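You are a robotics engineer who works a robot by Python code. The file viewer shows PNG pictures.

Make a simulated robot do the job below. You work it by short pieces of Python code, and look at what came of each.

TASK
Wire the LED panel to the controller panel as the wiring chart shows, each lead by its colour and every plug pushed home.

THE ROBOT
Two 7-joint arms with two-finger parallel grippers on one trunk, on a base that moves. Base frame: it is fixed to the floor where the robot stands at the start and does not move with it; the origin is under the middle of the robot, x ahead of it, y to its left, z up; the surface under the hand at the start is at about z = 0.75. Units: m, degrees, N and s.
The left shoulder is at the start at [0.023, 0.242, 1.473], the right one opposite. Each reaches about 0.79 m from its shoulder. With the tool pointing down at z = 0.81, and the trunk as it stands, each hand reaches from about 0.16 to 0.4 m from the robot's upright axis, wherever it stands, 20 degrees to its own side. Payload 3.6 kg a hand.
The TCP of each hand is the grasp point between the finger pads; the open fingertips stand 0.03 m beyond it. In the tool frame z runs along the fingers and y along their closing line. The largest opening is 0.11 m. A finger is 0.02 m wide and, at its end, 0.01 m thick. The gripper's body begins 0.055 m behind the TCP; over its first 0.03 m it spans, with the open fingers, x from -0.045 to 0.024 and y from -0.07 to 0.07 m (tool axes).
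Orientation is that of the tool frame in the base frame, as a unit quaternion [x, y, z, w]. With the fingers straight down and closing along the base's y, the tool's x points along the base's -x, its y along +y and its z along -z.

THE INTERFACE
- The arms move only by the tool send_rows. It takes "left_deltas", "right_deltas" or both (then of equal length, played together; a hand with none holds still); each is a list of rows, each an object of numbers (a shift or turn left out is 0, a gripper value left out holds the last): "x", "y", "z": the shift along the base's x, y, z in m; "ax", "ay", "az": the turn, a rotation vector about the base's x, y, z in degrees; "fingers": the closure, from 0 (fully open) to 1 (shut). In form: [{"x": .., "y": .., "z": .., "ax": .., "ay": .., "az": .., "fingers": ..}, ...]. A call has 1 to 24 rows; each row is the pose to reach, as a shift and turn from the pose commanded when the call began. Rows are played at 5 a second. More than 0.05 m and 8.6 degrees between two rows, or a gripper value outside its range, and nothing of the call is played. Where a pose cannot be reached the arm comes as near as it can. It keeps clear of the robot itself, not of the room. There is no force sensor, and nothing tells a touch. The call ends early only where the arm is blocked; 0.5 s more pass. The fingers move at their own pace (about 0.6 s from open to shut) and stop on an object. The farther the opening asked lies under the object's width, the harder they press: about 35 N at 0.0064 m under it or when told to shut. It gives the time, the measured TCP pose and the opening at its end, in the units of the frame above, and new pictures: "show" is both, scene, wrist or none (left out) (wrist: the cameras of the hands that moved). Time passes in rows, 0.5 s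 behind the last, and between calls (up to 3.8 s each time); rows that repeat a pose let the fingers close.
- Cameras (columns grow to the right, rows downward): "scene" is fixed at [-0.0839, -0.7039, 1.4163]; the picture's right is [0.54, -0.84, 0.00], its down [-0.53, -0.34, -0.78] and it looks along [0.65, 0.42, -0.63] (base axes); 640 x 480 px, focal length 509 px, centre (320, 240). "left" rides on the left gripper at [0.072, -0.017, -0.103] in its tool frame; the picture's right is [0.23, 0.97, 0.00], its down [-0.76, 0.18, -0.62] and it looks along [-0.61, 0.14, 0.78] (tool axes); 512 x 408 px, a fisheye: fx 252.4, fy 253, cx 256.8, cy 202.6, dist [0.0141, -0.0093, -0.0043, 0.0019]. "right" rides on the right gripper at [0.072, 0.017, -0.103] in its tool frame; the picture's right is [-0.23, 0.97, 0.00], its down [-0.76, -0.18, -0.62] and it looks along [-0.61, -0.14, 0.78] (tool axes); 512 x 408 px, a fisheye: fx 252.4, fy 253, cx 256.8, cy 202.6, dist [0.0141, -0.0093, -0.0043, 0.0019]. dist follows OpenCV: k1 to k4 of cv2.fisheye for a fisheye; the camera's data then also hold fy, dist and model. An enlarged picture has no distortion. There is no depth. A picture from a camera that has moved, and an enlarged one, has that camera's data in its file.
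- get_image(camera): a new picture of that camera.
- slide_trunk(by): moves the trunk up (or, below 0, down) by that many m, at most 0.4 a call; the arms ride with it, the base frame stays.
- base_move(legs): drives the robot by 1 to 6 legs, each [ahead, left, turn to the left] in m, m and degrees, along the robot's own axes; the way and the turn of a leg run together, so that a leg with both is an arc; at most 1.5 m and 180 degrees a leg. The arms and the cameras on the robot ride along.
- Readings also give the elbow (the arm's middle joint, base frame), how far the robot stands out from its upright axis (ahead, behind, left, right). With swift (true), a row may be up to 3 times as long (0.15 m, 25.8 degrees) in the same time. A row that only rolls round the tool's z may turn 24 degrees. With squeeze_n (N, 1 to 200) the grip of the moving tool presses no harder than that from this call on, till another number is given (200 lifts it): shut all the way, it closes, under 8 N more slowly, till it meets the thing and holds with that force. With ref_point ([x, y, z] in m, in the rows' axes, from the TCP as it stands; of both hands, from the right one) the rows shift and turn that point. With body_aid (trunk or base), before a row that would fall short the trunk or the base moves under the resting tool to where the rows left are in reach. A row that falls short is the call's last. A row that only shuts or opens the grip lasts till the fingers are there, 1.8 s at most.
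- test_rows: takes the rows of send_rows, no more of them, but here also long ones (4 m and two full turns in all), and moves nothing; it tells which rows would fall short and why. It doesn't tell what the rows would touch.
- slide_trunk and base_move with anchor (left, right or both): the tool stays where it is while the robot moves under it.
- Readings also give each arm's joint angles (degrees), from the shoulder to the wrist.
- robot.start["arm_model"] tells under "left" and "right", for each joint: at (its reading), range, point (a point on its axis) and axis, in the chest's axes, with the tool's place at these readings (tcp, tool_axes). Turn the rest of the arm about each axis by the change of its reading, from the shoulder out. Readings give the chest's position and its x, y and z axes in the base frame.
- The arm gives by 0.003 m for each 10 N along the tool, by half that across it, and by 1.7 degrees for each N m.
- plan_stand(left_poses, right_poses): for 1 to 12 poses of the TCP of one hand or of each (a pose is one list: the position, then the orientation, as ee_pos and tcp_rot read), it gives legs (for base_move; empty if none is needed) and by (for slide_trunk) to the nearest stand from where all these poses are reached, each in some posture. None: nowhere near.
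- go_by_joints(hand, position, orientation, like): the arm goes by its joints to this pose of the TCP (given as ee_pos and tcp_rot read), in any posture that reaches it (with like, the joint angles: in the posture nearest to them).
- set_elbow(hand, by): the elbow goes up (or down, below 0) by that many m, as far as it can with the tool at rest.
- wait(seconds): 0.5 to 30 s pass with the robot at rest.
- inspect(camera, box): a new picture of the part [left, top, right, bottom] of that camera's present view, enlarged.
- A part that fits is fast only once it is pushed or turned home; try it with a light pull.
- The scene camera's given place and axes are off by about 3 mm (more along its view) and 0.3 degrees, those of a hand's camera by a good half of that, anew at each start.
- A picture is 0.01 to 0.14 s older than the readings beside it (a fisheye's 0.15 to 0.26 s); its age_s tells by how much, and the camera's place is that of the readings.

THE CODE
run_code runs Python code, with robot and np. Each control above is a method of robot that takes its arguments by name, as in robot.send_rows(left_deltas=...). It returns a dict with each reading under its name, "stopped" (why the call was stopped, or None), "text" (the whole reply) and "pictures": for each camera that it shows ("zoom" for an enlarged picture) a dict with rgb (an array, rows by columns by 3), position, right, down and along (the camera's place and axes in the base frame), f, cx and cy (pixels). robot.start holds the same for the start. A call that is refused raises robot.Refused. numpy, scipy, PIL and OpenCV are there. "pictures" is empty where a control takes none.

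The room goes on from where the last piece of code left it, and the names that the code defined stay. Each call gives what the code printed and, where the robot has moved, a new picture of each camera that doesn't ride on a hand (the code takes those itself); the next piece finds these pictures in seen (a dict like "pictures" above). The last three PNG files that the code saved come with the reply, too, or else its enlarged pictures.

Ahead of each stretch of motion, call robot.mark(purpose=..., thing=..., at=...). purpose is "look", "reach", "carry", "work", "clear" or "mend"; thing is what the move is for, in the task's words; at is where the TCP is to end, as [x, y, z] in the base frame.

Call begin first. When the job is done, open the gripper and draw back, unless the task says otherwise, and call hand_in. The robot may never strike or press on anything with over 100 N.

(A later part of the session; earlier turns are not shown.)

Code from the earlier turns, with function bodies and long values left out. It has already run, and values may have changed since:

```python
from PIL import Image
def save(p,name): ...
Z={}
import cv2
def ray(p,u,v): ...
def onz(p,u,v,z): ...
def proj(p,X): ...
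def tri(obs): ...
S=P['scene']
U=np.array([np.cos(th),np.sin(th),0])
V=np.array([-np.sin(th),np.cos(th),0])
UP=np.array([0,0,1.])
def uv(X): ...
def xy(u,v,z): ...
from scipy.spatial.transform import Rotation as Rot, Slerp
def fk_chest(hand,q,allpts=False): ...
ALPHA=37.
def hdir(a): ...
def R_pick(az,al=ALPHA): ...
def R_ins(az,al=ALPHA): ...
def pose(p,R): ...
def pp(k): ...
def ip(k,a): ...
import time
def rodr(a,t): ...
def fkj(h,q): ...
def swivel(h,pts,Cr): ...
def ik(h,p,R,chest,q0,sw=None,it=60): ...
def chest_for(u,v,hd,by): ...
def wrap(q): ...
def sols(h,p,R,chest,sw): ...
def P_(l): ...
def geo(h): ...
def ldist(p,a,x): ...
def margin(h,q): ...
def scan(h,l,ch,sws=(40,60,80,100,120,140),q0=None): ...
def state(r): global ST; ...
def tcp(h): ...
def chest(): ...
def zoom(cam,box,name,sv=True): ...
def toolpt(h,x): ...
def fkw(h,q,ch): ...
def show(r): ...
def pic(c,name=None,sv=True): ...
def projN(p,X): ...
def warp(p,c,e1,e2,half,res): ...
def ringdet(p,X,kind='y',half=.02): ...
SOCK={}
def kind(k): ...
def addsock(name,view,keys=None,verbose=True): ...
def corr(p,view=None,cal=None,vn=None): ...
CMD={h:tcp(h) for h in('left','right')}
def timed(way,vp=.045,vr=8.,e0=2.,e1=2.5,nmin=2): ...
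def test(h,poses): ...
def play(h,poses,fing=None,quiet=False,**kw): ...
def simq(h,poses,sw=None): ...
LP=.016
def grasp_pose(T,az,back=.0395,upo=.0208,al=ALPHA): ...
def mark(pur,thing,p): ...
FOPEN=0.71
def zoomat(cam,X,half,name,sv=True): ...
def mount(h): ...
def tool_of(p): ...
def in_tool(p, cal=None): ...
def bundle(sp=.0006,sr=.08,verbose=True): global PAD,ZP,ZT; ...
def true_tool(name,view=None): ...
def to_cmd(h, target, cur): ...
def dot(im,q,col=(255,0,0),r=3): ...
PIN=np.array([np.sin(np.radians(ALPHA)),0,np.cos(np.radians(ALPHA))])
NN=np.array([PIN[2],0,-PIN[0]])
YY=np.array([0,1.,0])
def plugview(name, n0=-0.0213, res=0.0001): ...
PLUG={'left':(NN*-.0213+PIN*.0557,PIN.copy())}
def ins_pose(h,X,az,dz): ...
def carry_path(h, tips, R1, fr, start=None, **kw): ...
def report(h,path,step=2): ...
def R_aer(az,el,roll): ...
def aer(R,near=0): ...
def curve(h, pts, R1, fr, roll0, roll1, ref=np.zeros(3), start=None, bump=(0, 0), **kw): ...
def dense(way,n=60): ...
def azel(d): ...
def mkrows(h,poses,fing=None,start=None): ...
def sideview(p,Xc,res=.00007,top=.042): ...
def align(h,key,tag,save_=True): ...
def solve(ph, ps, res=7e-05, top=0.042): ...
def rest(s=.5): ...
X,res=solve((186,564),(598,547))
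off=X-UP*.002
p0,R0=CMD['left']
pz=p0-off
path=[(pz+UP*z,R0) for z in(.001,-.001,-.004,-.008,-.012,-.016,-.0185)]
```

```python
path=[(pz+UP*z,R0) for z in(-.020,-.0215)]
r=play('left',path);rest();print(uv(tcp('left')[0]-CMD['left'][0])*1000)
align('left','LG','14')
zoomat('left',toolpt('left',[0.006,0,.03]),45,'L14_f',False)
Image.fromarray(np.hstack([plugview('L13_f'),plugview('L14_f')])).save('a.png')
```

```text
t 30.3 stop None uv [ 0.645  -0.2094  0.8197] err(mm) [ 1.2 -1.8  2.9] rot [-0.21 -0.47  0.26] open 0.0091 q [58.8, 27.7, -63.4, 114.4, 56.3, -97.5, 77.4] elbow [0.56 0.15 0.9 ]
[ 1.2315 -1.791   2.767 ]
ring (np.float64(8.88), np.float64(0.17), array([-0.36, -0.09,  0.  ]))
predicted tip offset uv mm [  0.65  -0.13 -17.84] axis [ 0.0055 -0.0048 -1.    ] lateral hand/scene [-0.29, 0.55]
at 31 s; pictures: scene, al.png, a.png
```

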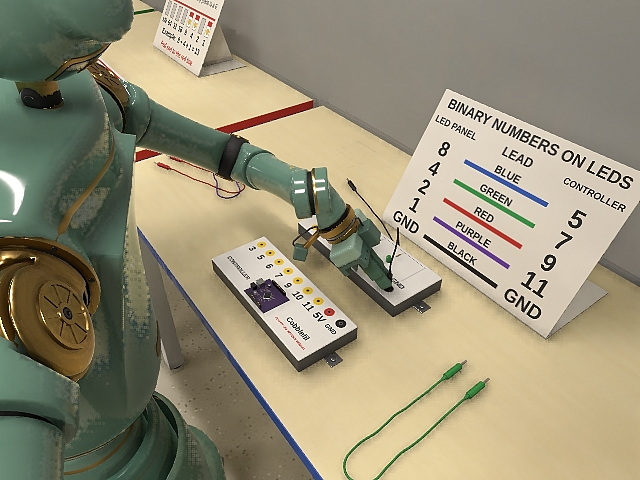

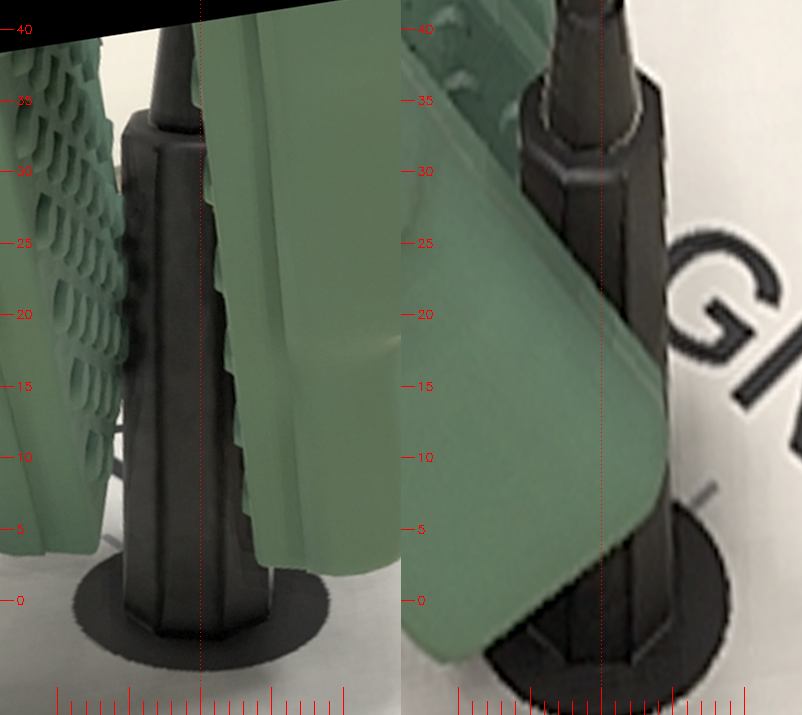

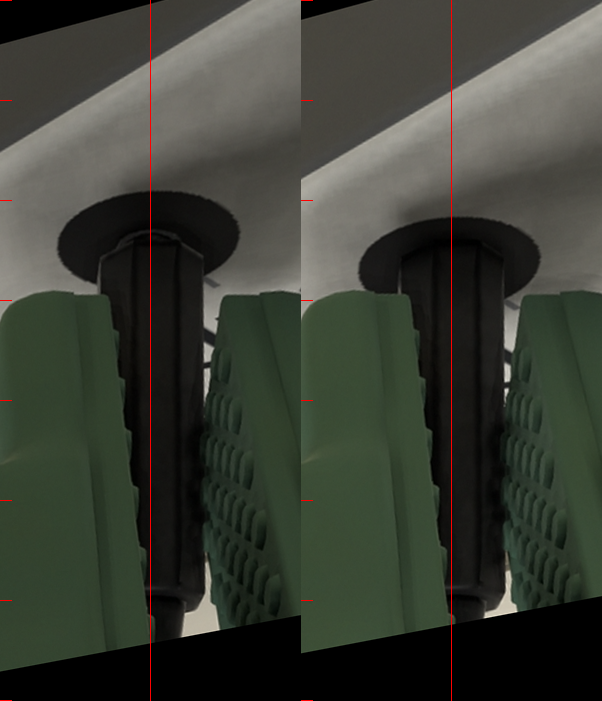

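```python
def depthview(key,tag):
    z=zoomat('scene',SOCK[key]+UP*.015,53,'S'+tag,False);return sideview(corr(z),SOCK[key])[0]
a=sideview(corr(Z['S14']),SOCK['LG'])[0]
r=play('left',[(pz+UP*-.023,R0)]);b=depthview('LG','15')
r=play('left',[(pz+UP*z,R0) for z in(-.019,-.0152)]);c=depthview('LG','16')
Image.fromarray(np.hstack([a,b,c])).save('a.png')
```

```text
t 31.1 stop None uv [ 0.6448 -0.2093  0.8196] err(mm) [ 1.1 -1.7  4.3] rot [-0.21 -0.47  0.26] open 0.0091 q [58.7, 27.7, -63.4, 114.4, 56.2, -97.5, 77.4] elbow [0.56 0.15 0.9 ]
t 31.7 stop None uv [ 0.6454 -0.2098  0.8199] err(mm) [ 1.7 -2.1 -3.2] rot [ 0.25  0.13 -0.02] open 0.0091 q [60.1, 27.9, -64.3, 114.4, 57.7, -97.9, 78.3] elbow [0.56 0.16 0.91]
at 32 s; pictures: scene, a.png
```

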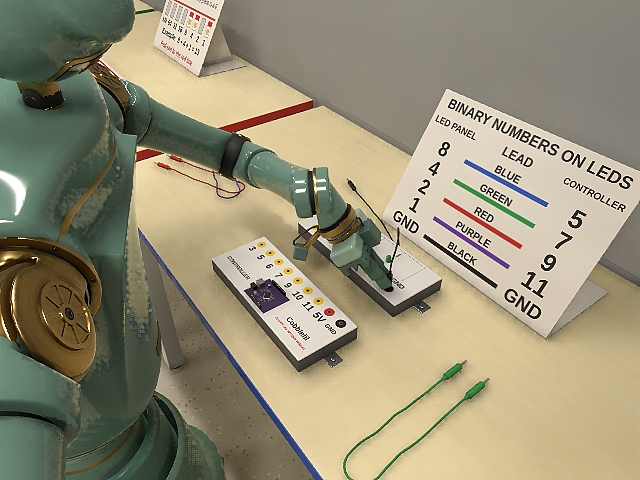

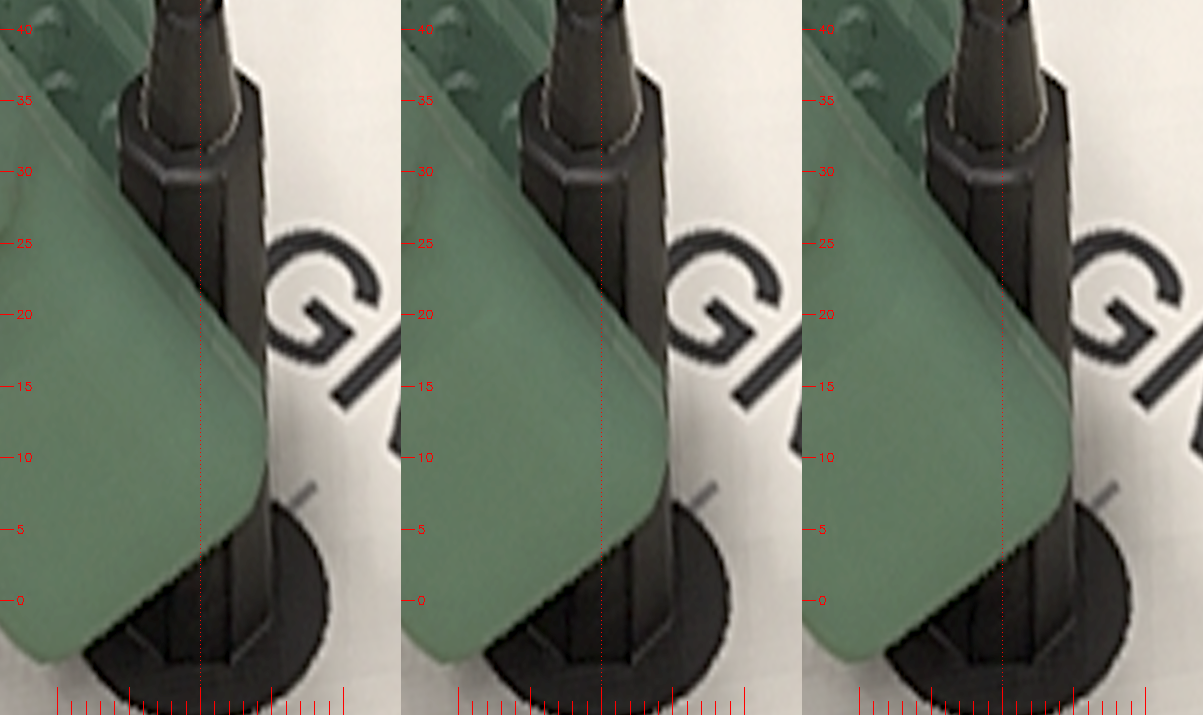

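```python
z=zoom('scene',[305,150,411,230],'S17')
zoom('scene',[300,160,460,320],'S17b')
def topview(p,c,half=(.06,.06),res=.0002,az=0):
    d=hdir(az);im,G=warp(p,c,np.cross(d,UP),-d,half,res);return im,G
c=onz(corr(z),283,215,ZT);print(uv(c))
im,G=topview(corr(z),c);Image.fromarray(im).save('a.png')
```

```text
[0.8461 0.1138 0.754 ]
at 32 s; pictures: S17.png, S17b.png, a.png
```

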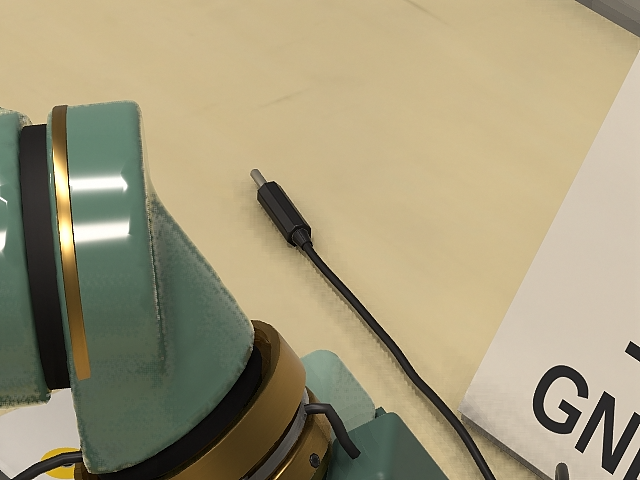

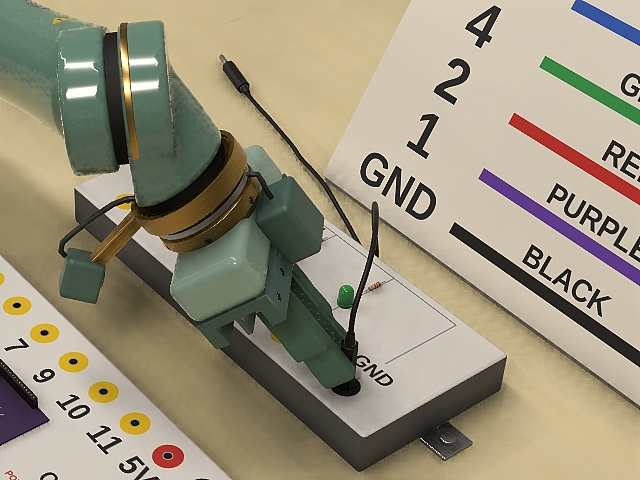

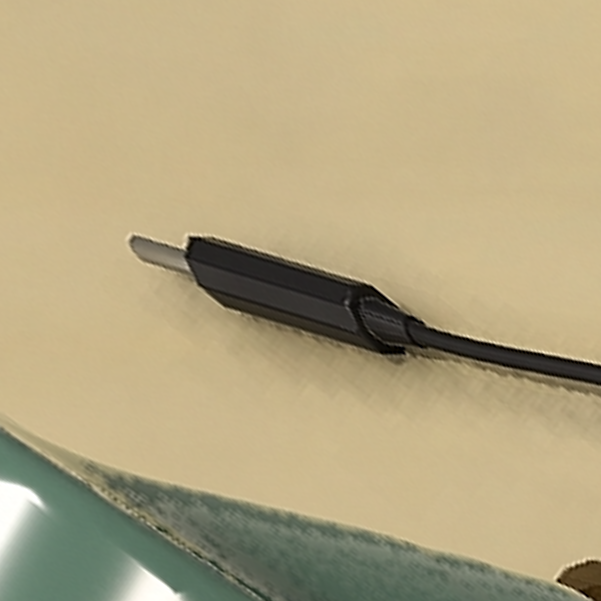

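```python
Sc=corr({**S,'cam':'scene'})
for n in['L7','L3']: Z[n]['cam']='left'
bl=tri([(Sc,382,218.5),(corr(Z['L7'],'L7'),499/2,164/2)]);print('chart bl',uv(bl[0]),bl[1])
tl=tri([(Sc,446,89.5),(corr(Z['L7'],'L7'),108/2,441/2),(corr(Z['L3'],'L3'),531/2,77/2)]);print('chart tl',uv(tl[0]),tl[1])
CH_BL,CH_TL=bl[0],tl[0]
print('base plate back-left',uv(onz(corr(Z['L3'],'L3'),545/2,343/2,.751)))
# gripper housing from the first scene picture (right hand at start)
g0=corr({**Z['s_grip'],'cam':'scene'});t0=np.array(robot.start['right_ee_pos']);R0_=Rot.from_quat(robot.start['right_tcp_rot']).as_matrix()
im=cv2.resize(g0['rgb'],None,fx=2,fy=2,interpolation=cv2.INTER_CUBIC)
def box(im,p,t,R,x,y,z,col,s=2):
    C=[(a,b,c) for a in x for b in y for c in z]
    for i,a in enumerate(C):
        for b in C[i+1:]:
            if sum(np.array(a)!=np.array(b))==1:
                q1,q2=projN(p,t+R@a)*s,projN(p,t+R@b)*s;cv2.line(im,tuple(q1.round().astype(int).tolist()),tuple(q2.round().astype(int).tolist()),col,1)
box(im,g0,t0,R0_,(-.024,.024),(-.062,.062),(-.07,-.103),(255,0,0))
box(im,g0,t0,R0_,(-.018,.018),(-.064,.064),(-.055,-.073),(0,0,255))
Image.fromarray(im[:700,100:1000]).save('a.png')
z=zoom('scene',[280,130,420,290],'S18',False);p=corr(z);im=cv2.resize(z['rgb'],None,fx=2,fy=2,interpolation=cv2.INTER_CUBIC)
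t,R=tcp('left');W=t-R[:,2]*.19;c=projN(p,W)*2
for rr in(.05,.06,.07): cv2.circle(im,tuple(c.round().astype(int).tolist()),int(rr*p['f']/((W-p['position'])@p['along'])*2),(255,0,0),1)
box(im,p,t,R,(-.024,.024),(-.062,.062),(-.07,-.103),(255,0,0));box(im,p,t,R,(-.045,-.02),(-.02,.02),(-.065,-.1),(0,0,255))
Image.fromarray(im).save('b.png')
```

```text
chart bl [ 0.8178 -0.0285  0.7527] [0.9, 0.9]
chart tl [ 0.9639 -0.0286  1.0142] [1.4, 1.6, 2.3]
base plate back-left [ 1.007  -0.0279  0.751 ]
at 32 s; pictures: a.png, b.png
```

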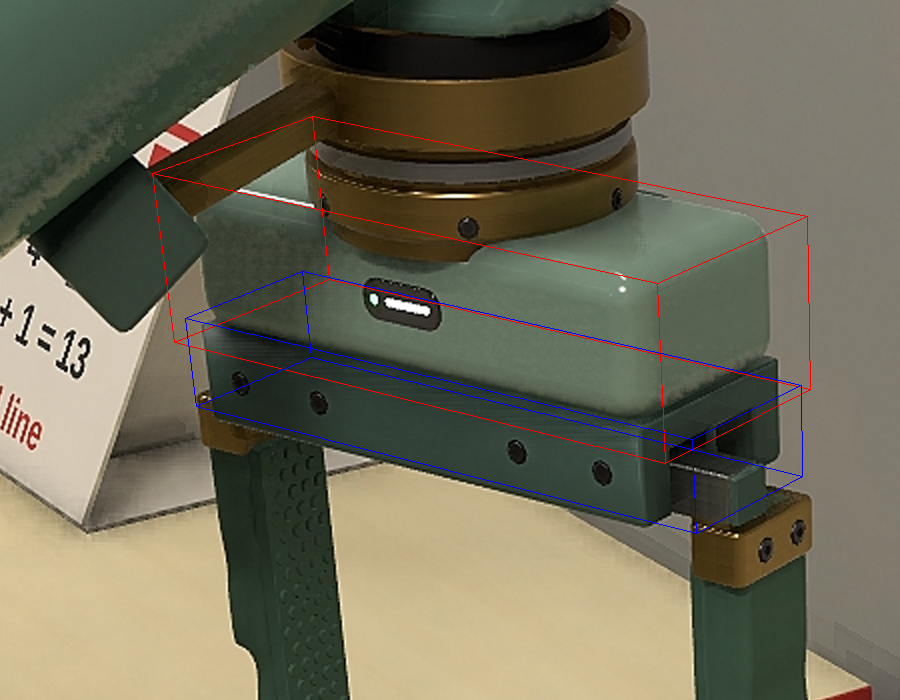

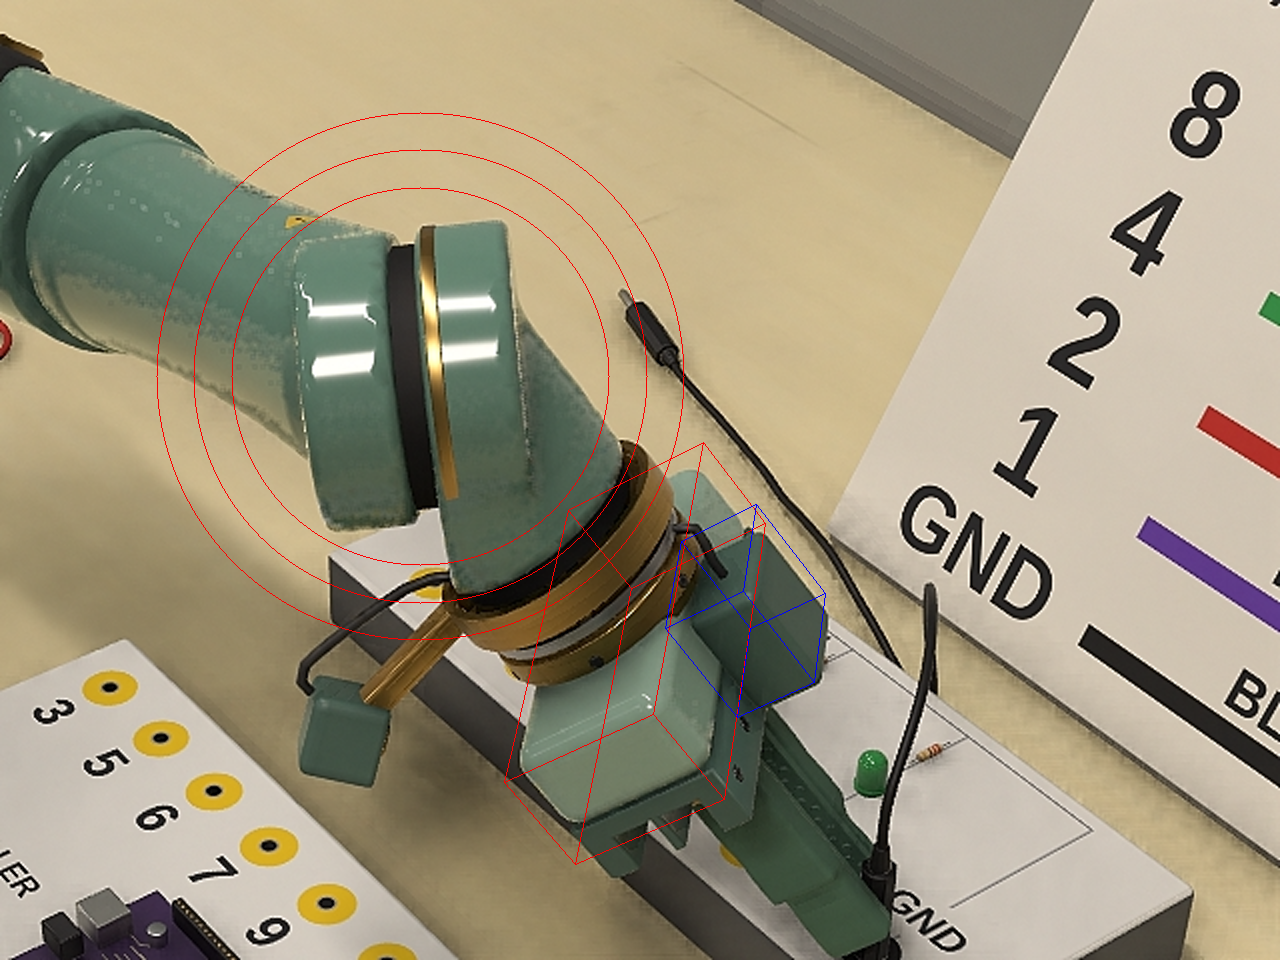

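```python
def boxpts(x,y,z,st=.008):
    ax=[np.linspace(a,b,max(2,int(abs(b-a)/st)+2)) for a,b in(x,y,z)]
    G=np.stack(np.meshgrid(*ax,indexing='ij'),-1);m=np.ones(G.shape[:3],bool);m[1:-1,1:-1,1:-1]=False
    return G[m]
def hand_model(h,op=.032):
    s=-1 if h=='left' else 1;a=np.linspace(0,2*np.pi,24,endpoint=False)
    M={'fing':np.vstack([boxpts((-.01,.01),(sg*op/2,sg*(op/2+.01)),(.005,.03),.005) for sg in(-1,1)]+[boxpts((-.011,.011),(sg*op/2,sg*(op/2+.016)),(-.055,.008)) for sg in(-1,1)]),
       'body':np.vstack([boxpts((-.024,.024),(-.056,.056),(-.103,-.055)),boxpts((-.045,-.02),(-.02,.02),(-.1,-.062))]),
       'cam':boxpts((.062,.098),(s*.019-.015,s*.019+.015),(-.13,-.095)),
       'neck':np.array([[.038*np.cos(t),.038*np.sin(t),z] for t in a for z in np.arange(-.18,-.1,.01)])}
    return M
PLUGGED=['LG']
A_UV=np.array([U,V,UP])
def sd_box(Q,lo,hi):
    d=np.maximum(np.array(lo)-Q,Q-np.array(hi));return np.linalg.norm(np.maximum(d,0),axis=1)+np.minimum(d.max(1),0)
def obst(X,skip=()):
    Q=X@A_UV.T;b,t=uv(CH_BL),uv(CH_TL);e=(t-b)/np.linalg.norm(t-b);n=np.array([e[2],0,-e[0]])
    Qc=np.stack([(Q-b)@n,Q[:,1],(Q-b)@e],1)
    D={'table':sd_box(Q,(.37,-.85,.70),(1.07,1.7,.7495)),'chart':np.minimum(sd_box(Qc,(0,-.45,0),(.004,-.027,.302)),sd_box(Q,(.818,-.45,.74),(1.01,-.027,.754))),
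       'ledp':np.minimum(sd_box(Q,(.638,-.275,.7),(.748,.034,.7815)),sd_box(Q,(.702,-.17,.7),(.712,.006,.795))),'ctrl':np.minimum(sd_box(Q,(.425,-.263,.7),(.56,.042,.7815)),sd_box(Q,(.43,-.15,.7),(.50,-.07,.795))),'wall':1.08-Q[:,0]}
    for k in PLUGGED:
        if k in skip: continue
        c=uv(SOCK[k]);D[k]=np.hypot(np.hypot(Q[:,0]-c[0],Q[:,1]-c[1]),np.maximum(Q[:,2]-.822,0))-.0055
    return D
def clear(h,path,op=.032,skip=(),sw=None,thr=.03):
    M=hand_model(h,op);qs=simq(h,path,sw);ch=chest();best={}
    for i,((p,R),q) in enumerate(zip(path,qs)):
        pt=fkw(h,q,ch)[2];W=p-R[:,2]*.19
        parts={k:(p+v@R.T,0) for k,v in M.items()};parts['wrist']=(W[None],.052);parts['fore']=(np.linspace(pt[3],W,8),.05);parts['elbow']=(pt[3][None],.06)
        for k,(X,rr) in parts.items():
            for o,d in obst(X,skip).items():
                m=d.min()-rr
                if m<best.get((k,o),(9,))[0]: best[k,o]=(m,i)
    print('  clear:',', '.join(f'{k}-{o} {m*1000:.0f}mm@{i}' for (k,o),(m,i) in sorted(best.items(),key=lambda a:a[1][0]) if m<thr),'| min joint margin',np.array([margin(h,q) for q in qs]).min(0).astype(int))
    return qs
def grasp_pose(T,az,al=ALPHA,grip=.023,clr=.0003):
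    # T: pin tip on the axis of a plug lying on the table; the pads' low corner ends clr over the table
    a=np.radians(al);cz=.01*np.cos(a)+.03*np.sin(a);cd=.03*np.cos(a)-.01*np.sin(a);hgt=.005-clr
    back=grip+cd+hgt*(np.tan(a)-1/np.tan(a))/2
    return T-hdir(az)*(LP+back)+UP*(cz-hgt),R_pick(az,al)
T2=xy(.8575,.1474,ZT)
for al in(37,42,46):
    g=grasp_pose(T2,72.6,al);print(al,uv(g[0]))
    for sw in(50,80,100):
        q,e,el,s=ik('left',*g,chest(),[60,40,-50,60,70,-130,0],sw);print('   ',sw,q.round(0),round(e,4),uv(el).round(2))
    M=hand_model('left');X=g[0]+np.vstack([M['body'],M['neck']])@g[1].T
    print('   ',{k:round(v.min(),3) for k,v in obst(X).items()},'wrist',obst((g[0]-g[1][:,2]*.19)[None])['chart']-.052)
```

```text
37 [0.8409 0.0944 0.7754]
    50 [  61.   23.  -45.   59.   50. -141.  -18.] 0.0 [0.57 0.13 0.92]
    80 [  75.   30.  -77.   59.   77. -136.   -6.] 0.0001 [0.6  0.15 0.97]
    100 [  86.   30. -100.   59.   90. -126.   -4.] 0.0001 [0.62 0.14 1.01]
    {'table': np.float64(0.027), 'chart': np.float64(0.014), 'ledp': np.float64(0.027), 'ctrl': np.float64(0.202), 'wall': np.float64(0.195), 'LG': np.float64(0.2)} wrist [0.0343]
42 [0.8413 0.0958 0.7768]
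    50 [  61.   25.  -43.   62.   55. -141.  -19.] 0.0 [0.57 0.14 0.92]
    80 [  76.   33.  -76.   62.   79. -133.   -8.] 0.0001 [0.6  0.16 0.98]
    100 [  88.   33. -100.   62.   91. -122.   -7.] 0.0001 [0.62 0.16 1.02]
    {'table': np.float64(0.035), 'chart': np.float64(0.018), 'ledp': np.float64(0.034), 'ctrl': np.float64(0.206), 'wall': np.float64(0.193), 'LG': np.float64(0.211)} wrist [0.0381]
46 [0.8417 0.097  0.7779]
    50 [  61.   27.  -42.   63.   58. -140.  -19.] 0.0 [0.57 0.15 0.92]
    80 [  76.   34.  -76.   64.   81. -130.  -10.] 0.0 [0.6  0.17 0.98]
    100 [  89.   35. -100.   64.   92. -118.   -9.] 0.0001 [0.62 0.17 1.02]
    {'table': np.float64(0.042), 'chart': np.float64(0.023), 'ledp': np.float64(0.04), 'ctrl': np.float64(0.209), 'wall': np.float64(0.191), 'LG': np.float64(0.222)} wrist [0.0405]
at 32 s; pictures: none, as the robot has not moved
```

```python
AL2=45.;az=72.
g=grasp_pose(T2,az,AL2);pre=(g[0]+UP*.045-U*.004,g[1])
p0,R0=CMD['left']
path=curve('left',[p0-R0[:,2]*.045+UP*.005,xy(.64,-.07,.91),xy(.765,.06,.88),pre[0]],pre[1],[0.02,.36,.82,1],180,360,vr=8.4,vp=.042)
print(len(path),test('left',path+[g]));qs=clear('left',path+[g],thr=.06);print(qs[::2].astype(int))
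```

```text
18 every row is in reach
  clear: fing-table -0mm@18, fing-LG 10mm@0, body-chart 21mm@18, fing-ledp 24mm@0, neck-chart 33mm@18, body-ledp 38mm@18, body-table 40mm@18, wrist-chart 42mm@18, fore-chart 44mm@18, cam-ctrl 60mm@0 | min joint margin [104  52  83   7  26 -57  65]
[[  61   29  -64  118   60 -102   80]
 [  62   31  -61  130   71 -123   88]
 [  62   34  -58  136   85 -146   91]
 [  62   36  -56  136  114 -180  107]
 [  61   39  -55  133  108 -174   86]
 [  61   42  -53  125  112 -178   73]
 [  61   42  -50  113  109 -178   54]
 [  63   38  -48   96  102 -176   32]
 [  65   33  -49   75  123 -202   42]
 [  64   29  -50   64  138 -221   57]]
at 32 s; pictures: scene
```

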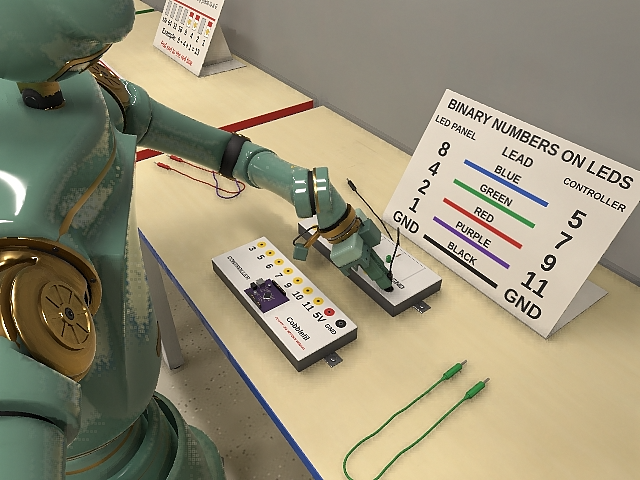

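```python
for bump,zz,uu in[((-10,-14),.875,.66),((-20,-16),.865,.67)]:
    path=curve('left',[p0-R0[:,2]*.04+UP*.004,xy(uu,-.07,zz),xy(.775,.06,.855),pre[0]],pre[1],[0.02,.36,.8,1],180,360,vr=8.4,vp=.042,bump=bump)
    print(len(path),test('left',path+[g]))
    for sw in(57,85):
        qs=clear('left',path+[g],thr=.06,sw=sw);print(qs[::3].astype(int).tolist())
```

```text
20 every row is in reach
  clear: fing-table -0mm@20, fing-LG 10mm@0, body-chart 21mm@20, fing-ledp 25mm@0, neck-chart 33mm@20, body-ledp 38mm@20, body-table 40mm@20, wrist-chart 42mm@20, fore-chart 44mm@20, cam-ctrl 60mm@0 | min joint margin [104  52  84   7  82  -3  90]
[[60, 29, -63, 118, 60, -102, 80], [55, 36, -60, 134, 56, -116, 73], [49, 40, -57, 137, 47, -124, 54], [46, 42, -53, 133, 48, -136, 39], [48, 41, -49, 122, 59, -150, 27], [55, 38, -47, 102, 79, -166, 22], [65, 32, -49, 74, 79, -157, -2]]
  clear: fing-table -0mm@20, fing-LG 10mm@0, body-chart 21mm@20, fing-ledp 25mm@0, neck-chart 33mm@20, body-ledp 38mm@20, body-table 40mm@20, wrist-chart 42mm@20, fore-chart 44mm@20, cam-ctrl 60mm@0 | min joint margin [82 57 54  7 71 18 76]
[[87, 34, -93, 118, 61, -84, 94], [86, 42, -93, 134, 58, -102, 91], [83, 47, -93, 137, 55, -116, 76], [80, 50, -91, 133, 62, -131, 63], [79, 50, -87, 122, 75, -142, 48], [81, 47, -83, 102, 89, -146, 28], [83, 39, -82, 74, 93, -139, 0]]
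21 every row is in reach
  clear: fing-table -0mm@21, fing-LG 10mm@0, body-chart 21mm@21, fing-ledp 25mm@0, neck-chart 33mm@21, body-ledp 38mm@21, body-table 40mm@21, wrist-chart 42mm@21, fore-chart 44mm@21 | min joint margin [104  52  84   8  85   3  91]
[[60, 29, -63, 118, 60, -102, 80], [53, 37, -59, 133, 53, -108, 66], [43, 43, -52, 136, 39, -104, 39], [38, 45, -47, 135, 33, -111, 19], [41, 44, -45, 127, 40, -127, 8], [50, 40, -46, 111, 60, -150, 7], [62, 34, -48, 83, 79, -160, 3], [64, 29, -50, 64, 64, -139, -16]]
  clear: fing-table -0mm@21, fing-LG 10mm@0, body-chart 21mm@21, fing-ledp 25mm@0, neck-chart 33mm@21, body-ledp 38mm@21, body-table 40mm@21, wrist-chart 42mm@21, fore-chart 44mm@21 | min joint margin [82 57 54  8 71 21 77]
[[87, 34, -93, 118, 61, -84, 94], [85, 43, -93, 133, 53, -94, 84], [79, 52, -91, 136, 42, -98, 63], [74, 55, -88, 135, 41, -110, 45], [75, 55, -85, 127, 55, -125, 34], [79, 50, -83, 111, 77, -140, 25], [82, 42, -82, 83, 91, -141, 6], [79, 35, -82, 64, 84, -128, -9]]
at 32 s; pictures: scene
```

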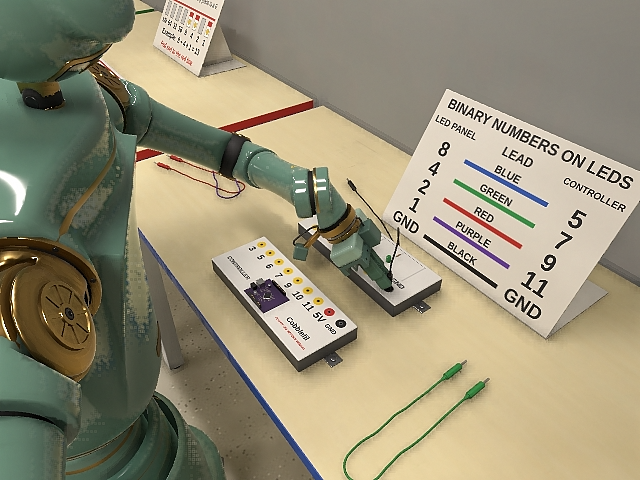

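```python
def release_go(h,path,thing_from,thing_to,at,n=3,f=FOPEN,f2=None):
    mark('clear',thing_from,path[n-1][0]);play(h,[CMD[h]]+path[:n],f,quiet=True)
    mark('reach',thing_to,at);r=play(h,path[n:],f2);rest();return r
r=release_go('left',path,'black lead, first plug','black lead, second plug',g[0])
def look_plug(h,T,az,tag):
    z=zoomat(h,T-hdir(az)*.03,45,'H'+tag,False);p=corr(z);d=hdir(az);c=T-d*.03
    im,G=warp(p,c,np.cross(d,UP),-d,(.025,.04),.0001);im=im.copy();im[::4,250]=(255,0,0)
    zs=zoomat('scene',c,53,'S'+tag,False);im2,_=warp(corr(zs),c,np.cross(d,UP),-d,(.025,.04),.0001);im2=im2.copy();im2[::4,250]=(255,0,0)
    for k in range(0,801,100): im[k,:12]=(255,0,0);im2[k,:12]=(255,0,0)
    Image.fromarray(np.hstack([im,im2])).save('pl.png');LK.update(G=G,z=z,tag=tag,zs=zs)
def plug_from(tip,rear):
    G=LK['G'];f=lambda q:G[0,0]+(G[0,1]-G[0,0])*q[0]+(G[1,0]-G[0,0])*q[1]
    T,B=f(tip),f(rear);d=T-B;az=np.degrees(np.arctan2(d@V,d@U));print('tip',uv(T),'az',round(az,1),'len',np.linalg.norm(d).round(4));return T,az
LK={}
look_plug('left',T2,72.6,'19');pic('left','L19');None
```

```text
t 37.3 stop None uv [0.8383 0.096  0.8235] err(mm) [ 1.2 -0.9  0.9] rot [-0.11  0.08 -0.12] open 0.0321 q [77.5, 36.9, -71.3, 70.6, 88.9, -143.6, -3.4] elbow [0.61 0.18 0.99]
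at 38 s; pictures: scene, pl.png, L19.png
```

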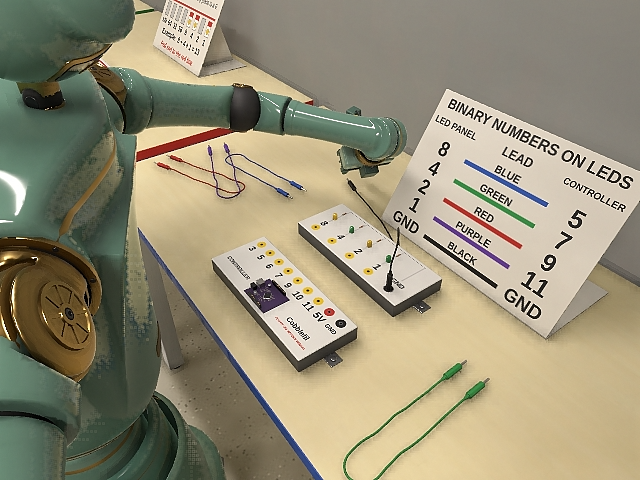

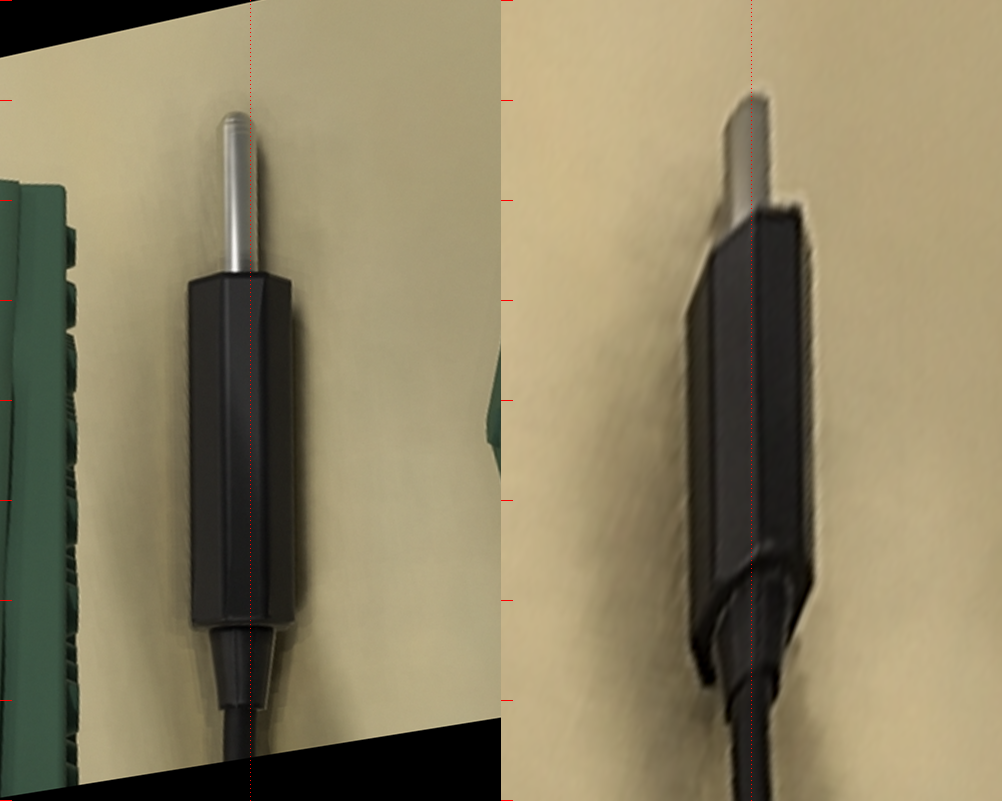

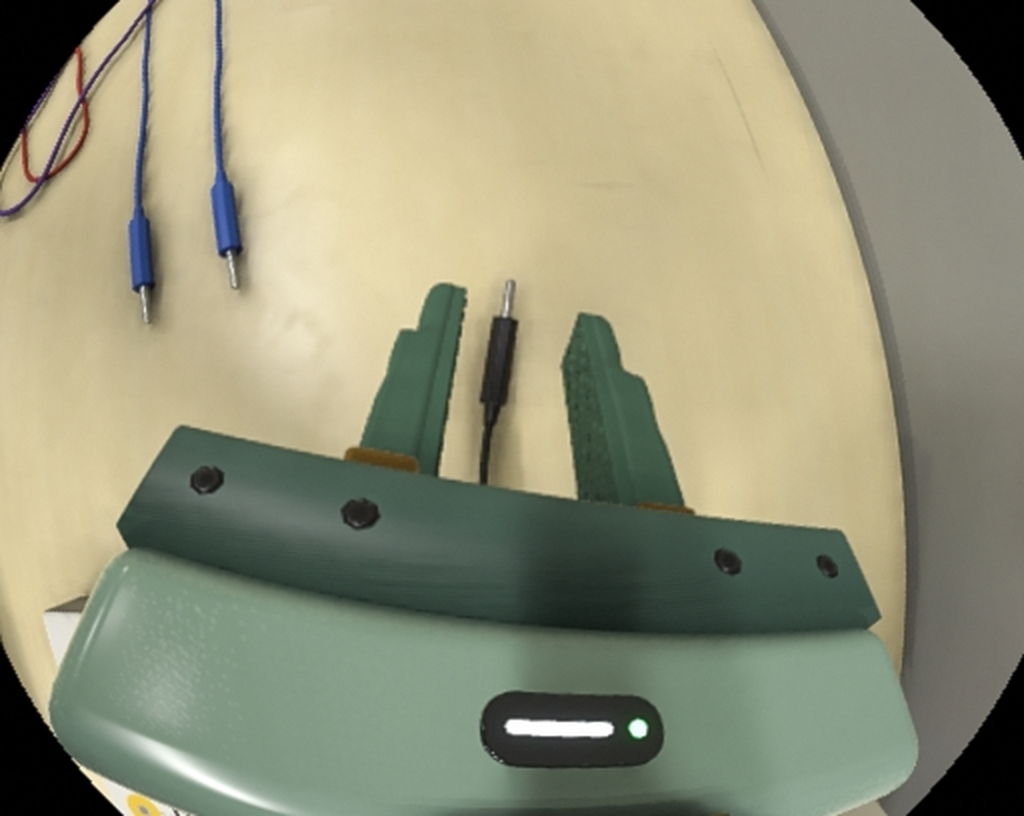

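```python
def grasp(h,T,az,al=ALPHA,tag='',dz=0.):
    global PIN,NN
    g=grasp_pose(T,az,al);cur=tool_of(LK['z'])
    p=CMD[h][0]+g[0]-cur[0];p[2]=g[0][2]+dz+.3*(CMD[h][0][2]-(cur[0][2]+tcp(h)[0][2])/2)
    Rm=Rot.from_matrix([cur[1],tcp(h)[1],CMD[h][1]]).mean().as_matrix()
    gc=(p,g[1]@Rm.T@CMD[h][1])
    path=timed([CMD[h],(gc[0]+UP*.012-hdir(az)*.001,gc[1]),gc],vp=.016,e0=1.5,e1=3)
    play(h,path+[gc,gc],[None]*(len(path)+1)+[1.0]);
    a=np.radians(al);PIN=np.array([np.sin(a),0,np.cos(a)]);NN=np.array([PIN[2],0,-PIN[0]])
    PLUG[h]=(g[1].T@(T-g[0]),PIN.copy());print('tip p,n',PLUG[h][0]@PIN,PLUG[h][0]@NN)
    return gripview(h,tag)
def gripview(h,tag):
    zoomat(h,toolpt(h,PLUG[h][0]-PIN*.024),45,'G'+tag,False);return plugview('G'+tag,n0=PLUG[h][0]@NN)
T2,az=plug_from((238,112),(243,708))
gv=grasp('left',T2,az,AL2,'20');Image.fromarray(gv).save('a.png')
zoom('scene',[310,120,450,240],'S20');None
```

```text
tip [0.856  0.1466 0.754 ] az 73.1 len 0.0596
t 39.4 stop None uv [0.841  0.0963 0.7782] err(mm) [ 1.7 -1.2  0.8] rot [ 0.34 -0.01 -0.04] open 0.009 q [74.6, 33.1, -72.6, 62.7, 79.5, -133.2, -9.2] elbow [0.6  0.17 0.97]
tip p,n 0.05314213562373094 -0.023584271247461874
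at 39 s; pictures: scene, a.png, S20.png
```

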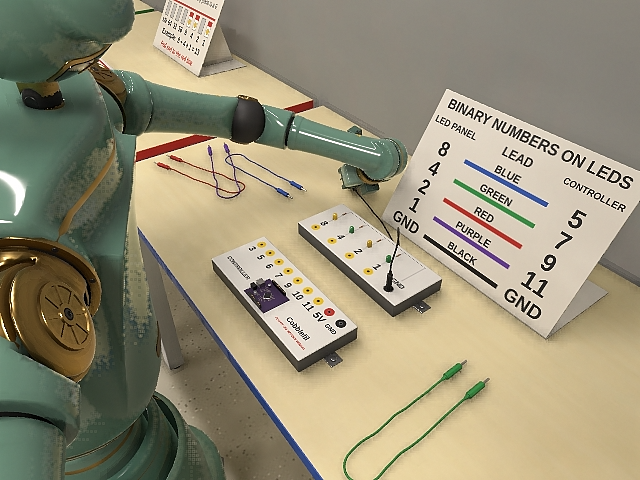

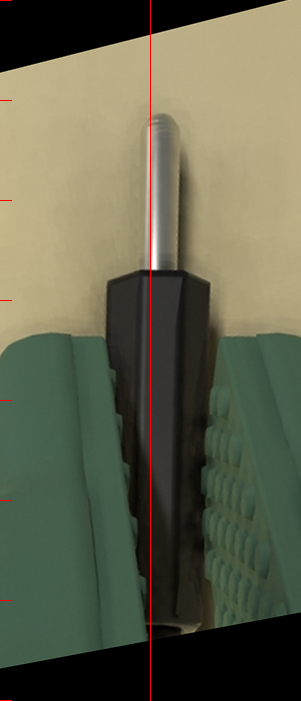

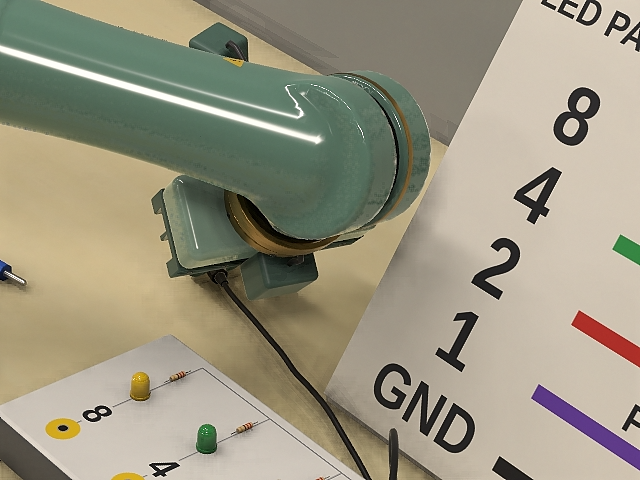

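```python
PLUG['left']=(NN*-.0236+PIN*.0537+YY*.0008,PIN.copy())
def sdf_world(Q):
    # distance and normal in table coordinates for table, panels, chart, standing plugs
    d=Q[:,2]-.7495;n=np.tile([0,0,1.],(len(Q),1))
    def upd(dd,nn):
        m=dd<d;d[m]=dd[m];n[m]=nn[m]
    for lo,hi in(((.638,-.275,.6),(.748,.034,.7815)),((.425,-.263,.6),(.56,.042,.7815))):
        lo=np.array(lo)+.003;hi=np.array(hi)-.003;v=Q-np.clip(Q,lo,hi);dd=np.linalg.norm(v,axis=1)+1e-9;nn=v/dd[:,None];nn[dd<1e-6]=(0,0,1);upd(dd-.003,nn)
    dd=-(Q[:,0]-.818)*.873+(Q[:,2]-.752)*.487;dd=np.where((Q[:,1]<-.027)&(Q[:,1]>-.45),dd,1);upd(dd,np.tile([-.873,0,.487],(len(Q),1)))
    return d,n
def rodsim(X0,ends,T,Lg=.045,L=.46,mu=.7,dt=5e-4,damp=6.,others=None,keep=None):
    # X0 nodes (table coords); ends(t)-> (pA,dA,pB,dB): cable exits and directions; None = free
    X=X0.copy();N=len(X);l=L/(N-1);Vv=np.zeros_like(X);g=9.81;kb=g*Lg**3/l**4;ks=g*25/l**2;kc=8e4;out=[]
    pl=np.array([uv(SOCK[k]) for k in PLUGGED])
    for s in range(int(T/dt)):
        if s%10==0:
            pA,dA,pB,dB=ends(s*dt);d,n=sdf_world(X);Xr=X.copy()
            if others is not None:
                D=X[:,None]-others[None];dd=np.linalg.norm(D,axis=2);j=dd.argmin(1);i=np.arange(N);d2=dd[i,j]-.006;m=d2<d
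                d[m]=d2[m];n[m]=(D[i,j]/dd[i,j][:,None])[m]
        E=X[1:]-X[:-1];ln=np.sqrt((E*E).sum(1));F=np.zeros_like(X);f=(ks*(ln-l)/ln)[:,None]*E;F[:-1]+=f;F[1:]-=f
        Y=np.vstack([X[0]-dA*l,X,X[-1]-dB*l]) if pB is not None else np.vstack([X[0]-dA*l,X,2*X[-1]-X[-2]])
        C=Y[2:]-2*Y[1:-1]+Y[:-2];F[1:-1]-=kb*(C[2:]-2*C[1:-1]+C[:-2]);F[-1]-=kb*C[-2];F[:,2]-=g
        Vv+=dt*F;Vv*=1-damp*dt
        pen=.0016-(d+((X-Xr)*n).sum(1));m=pen>0
        if m.any():
            vn=(Vv*n).sum(1);jn=np.where(m,np.maximum(0,dt*(kc*pen-300*vn)),0);Vv+=jn[:,None]*n
            vt=Vv-(Vv*n).sum(1)[:,None]*n;sp=np.sqrt((vt*vt).sum(1))+1e-12;Vv-=vt*np.minimum(1,mu*jn/sp)[:,None]
        X+=dt*Vv;X[0]=pA;Vv[0]=0
        if pB is not None: X[-1]=pB;Vv[-1]=0
        if keep and s%int(keep/dt)==0: out.append(X.copy())
    return (X,out) if keep else X
def resample(Pts,N=31):
    Pts=np.array(Pts,float);s=np.r_[0,np.cumsum(np.linalg.norm(np.diff(Pts,axis=0),axis=1))];t=np.linspace(0,s[-1],N)
    return np.stack([np.interp(t,s,Pts[:,k]) for k in range(3)],1),s[-1]
def drawc(im,p,X,col,s=1):
    q=(projN(p,X@A_UV)*s).round().astype(np.int32);cv2.polylines(im,[q],False,col,1)
EX=.0595
pA=uv(SOCK['LG']+UP*(EX-LP));pB=uv(T2-hdir(az)*EX);dB=uv(-hdir(az))
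X0,L0=resample([pA,pA+(0,0,.03),(.68,-.205,.885),(.72,-.17,.86),(.76,-.125,.77),(.785,-.08,.752),(.815,0,.752),pB]);print(L0)
t0=time.time();RS={}
z=zoom('scene',[330,170,450,310],'S21',False);im=z['rgb'].copy();im2=cv2.resize(Z['L8']['rgb'],None,fx=2,fy=2)
for Lg,col in((.035,(255,0,0)),(.05,(0,160,0)),(.065,(0,0,255))):
    RS[Lg]=rodsim(X0,lambda t:(pA,UP,pB,dB),1.5,Lg=Lg,L=.455);drawc(im,corr(z),RS[Lg],col);drawc(im2,corr(Z['L8']),RS[Lg]+[0,0,0.0],col,2);print(Lg,RS[Lg][:,2].max())
print(time.time()-t0);Image.fromarray(im).save('a.png');Image.fromarray(im2).save('b.png')
```

```text
0.46986161276422655
0.035 0.8304849553464048
0.05 0.8340868787086659
0.065 0.8426767384211331
1.5151872634887695
at 39 s; pictures: a.png, b.png
```

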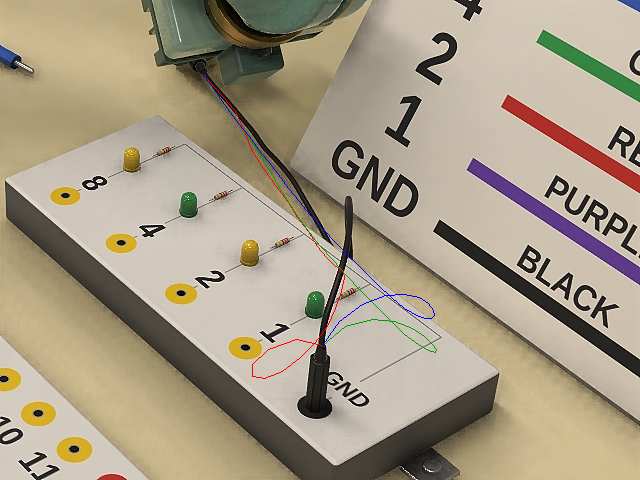

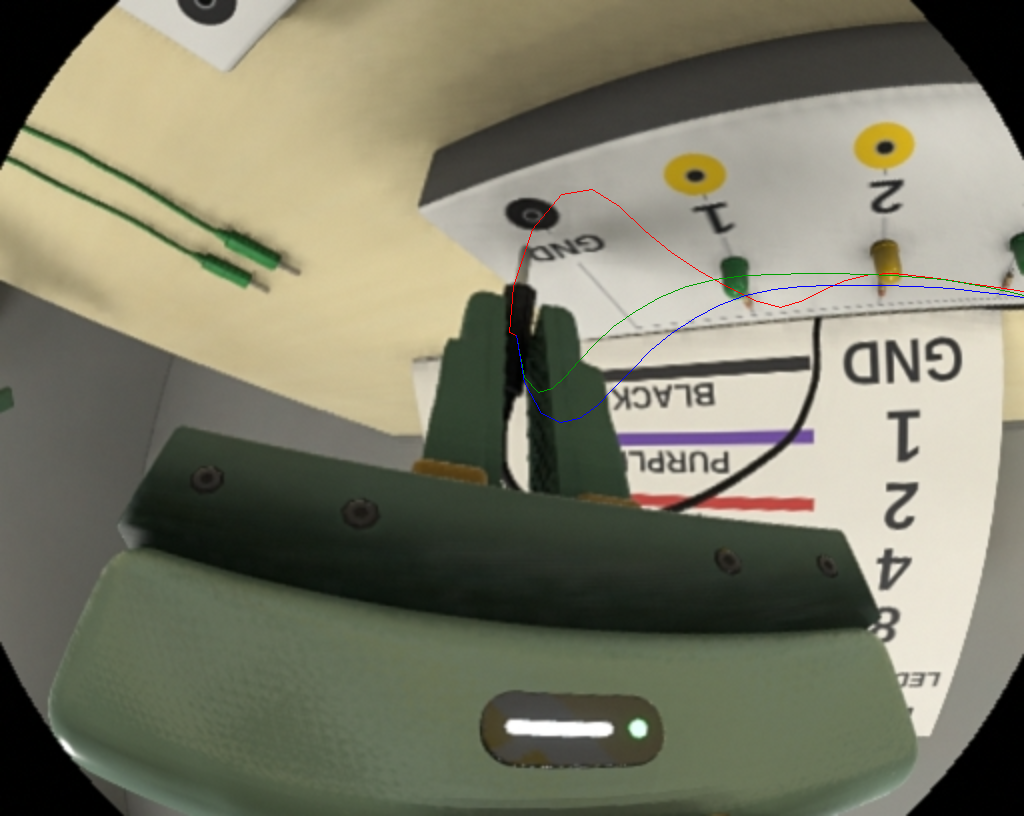

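```python
im=z['rgb'].copy();im2=cv2.resize(Z['L8']['rgb'],None,fx=2,fy=2)
for Lg,col in((.075,(255,0,0)),(.09,(0,160,0)),(.11,(0,0,255))):
    RS[Lg]=rodsim(X0,lambda t:(pA,UP,pB,dB),1.5,Lg=Lg,L=.465,mu=1.,dt=4e-4,damp=12);drawc(im,corr(z),RS[Lg],col);drawc(im2,corr(Z['L8']),RS[Lg]+[0,0,0.0],col,2);print(Lg,RS[Lg][:,2].max())
Image.fromarray(im).save('a.png');Image.fromarray(im2).save('b.png')
ph=corr(Z['L8'],'L9');psn=corr(Z['S17b'])
for px in[(510,470),(670,510),(740,480),(795,438),(818,380),(819,320)]:
    o,d=ray(ph,px[0]/2,px[1]/2);best=None
    for q in[(352,330),(357,295),(366,268),(372,245),(373,220),(375,204),(377,220),(377,240),(378,258)]:
        X,e=tri([(ph,px[0]/2,px[1]/2),(psn,*q)])
        if best is None or e[0]<best[1]: best=(uv(X).round(3),e[0],q)
    print(px,best)
```

```text
0.075 0.848665201145202
0.09 0.856087603377737
0.11 0.8707290997182743
(510, 470) (array([ 0.668, -0.222,  0.866]), 1.6, (366, 268))
(670, 510) (array([ 0.708, -0.186,  0.871]), 2.1, (375, 204))
(740, 480) (array([ 0.725, -0.169,  0.856]), 0.7, (375, 204))
(795, 438) (array([ 0.744, -0.151,  0.837]), 1.0, (375, 204))
(818, 380) (array([ 0.755, -0.141,  0.812]), 0.0, (373, 220))
(819, 320) (array([ 0.76 , -0.138,  0.784]), 1.7, (372, 245))
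at 39 s; pictures: a.png, b.png
```

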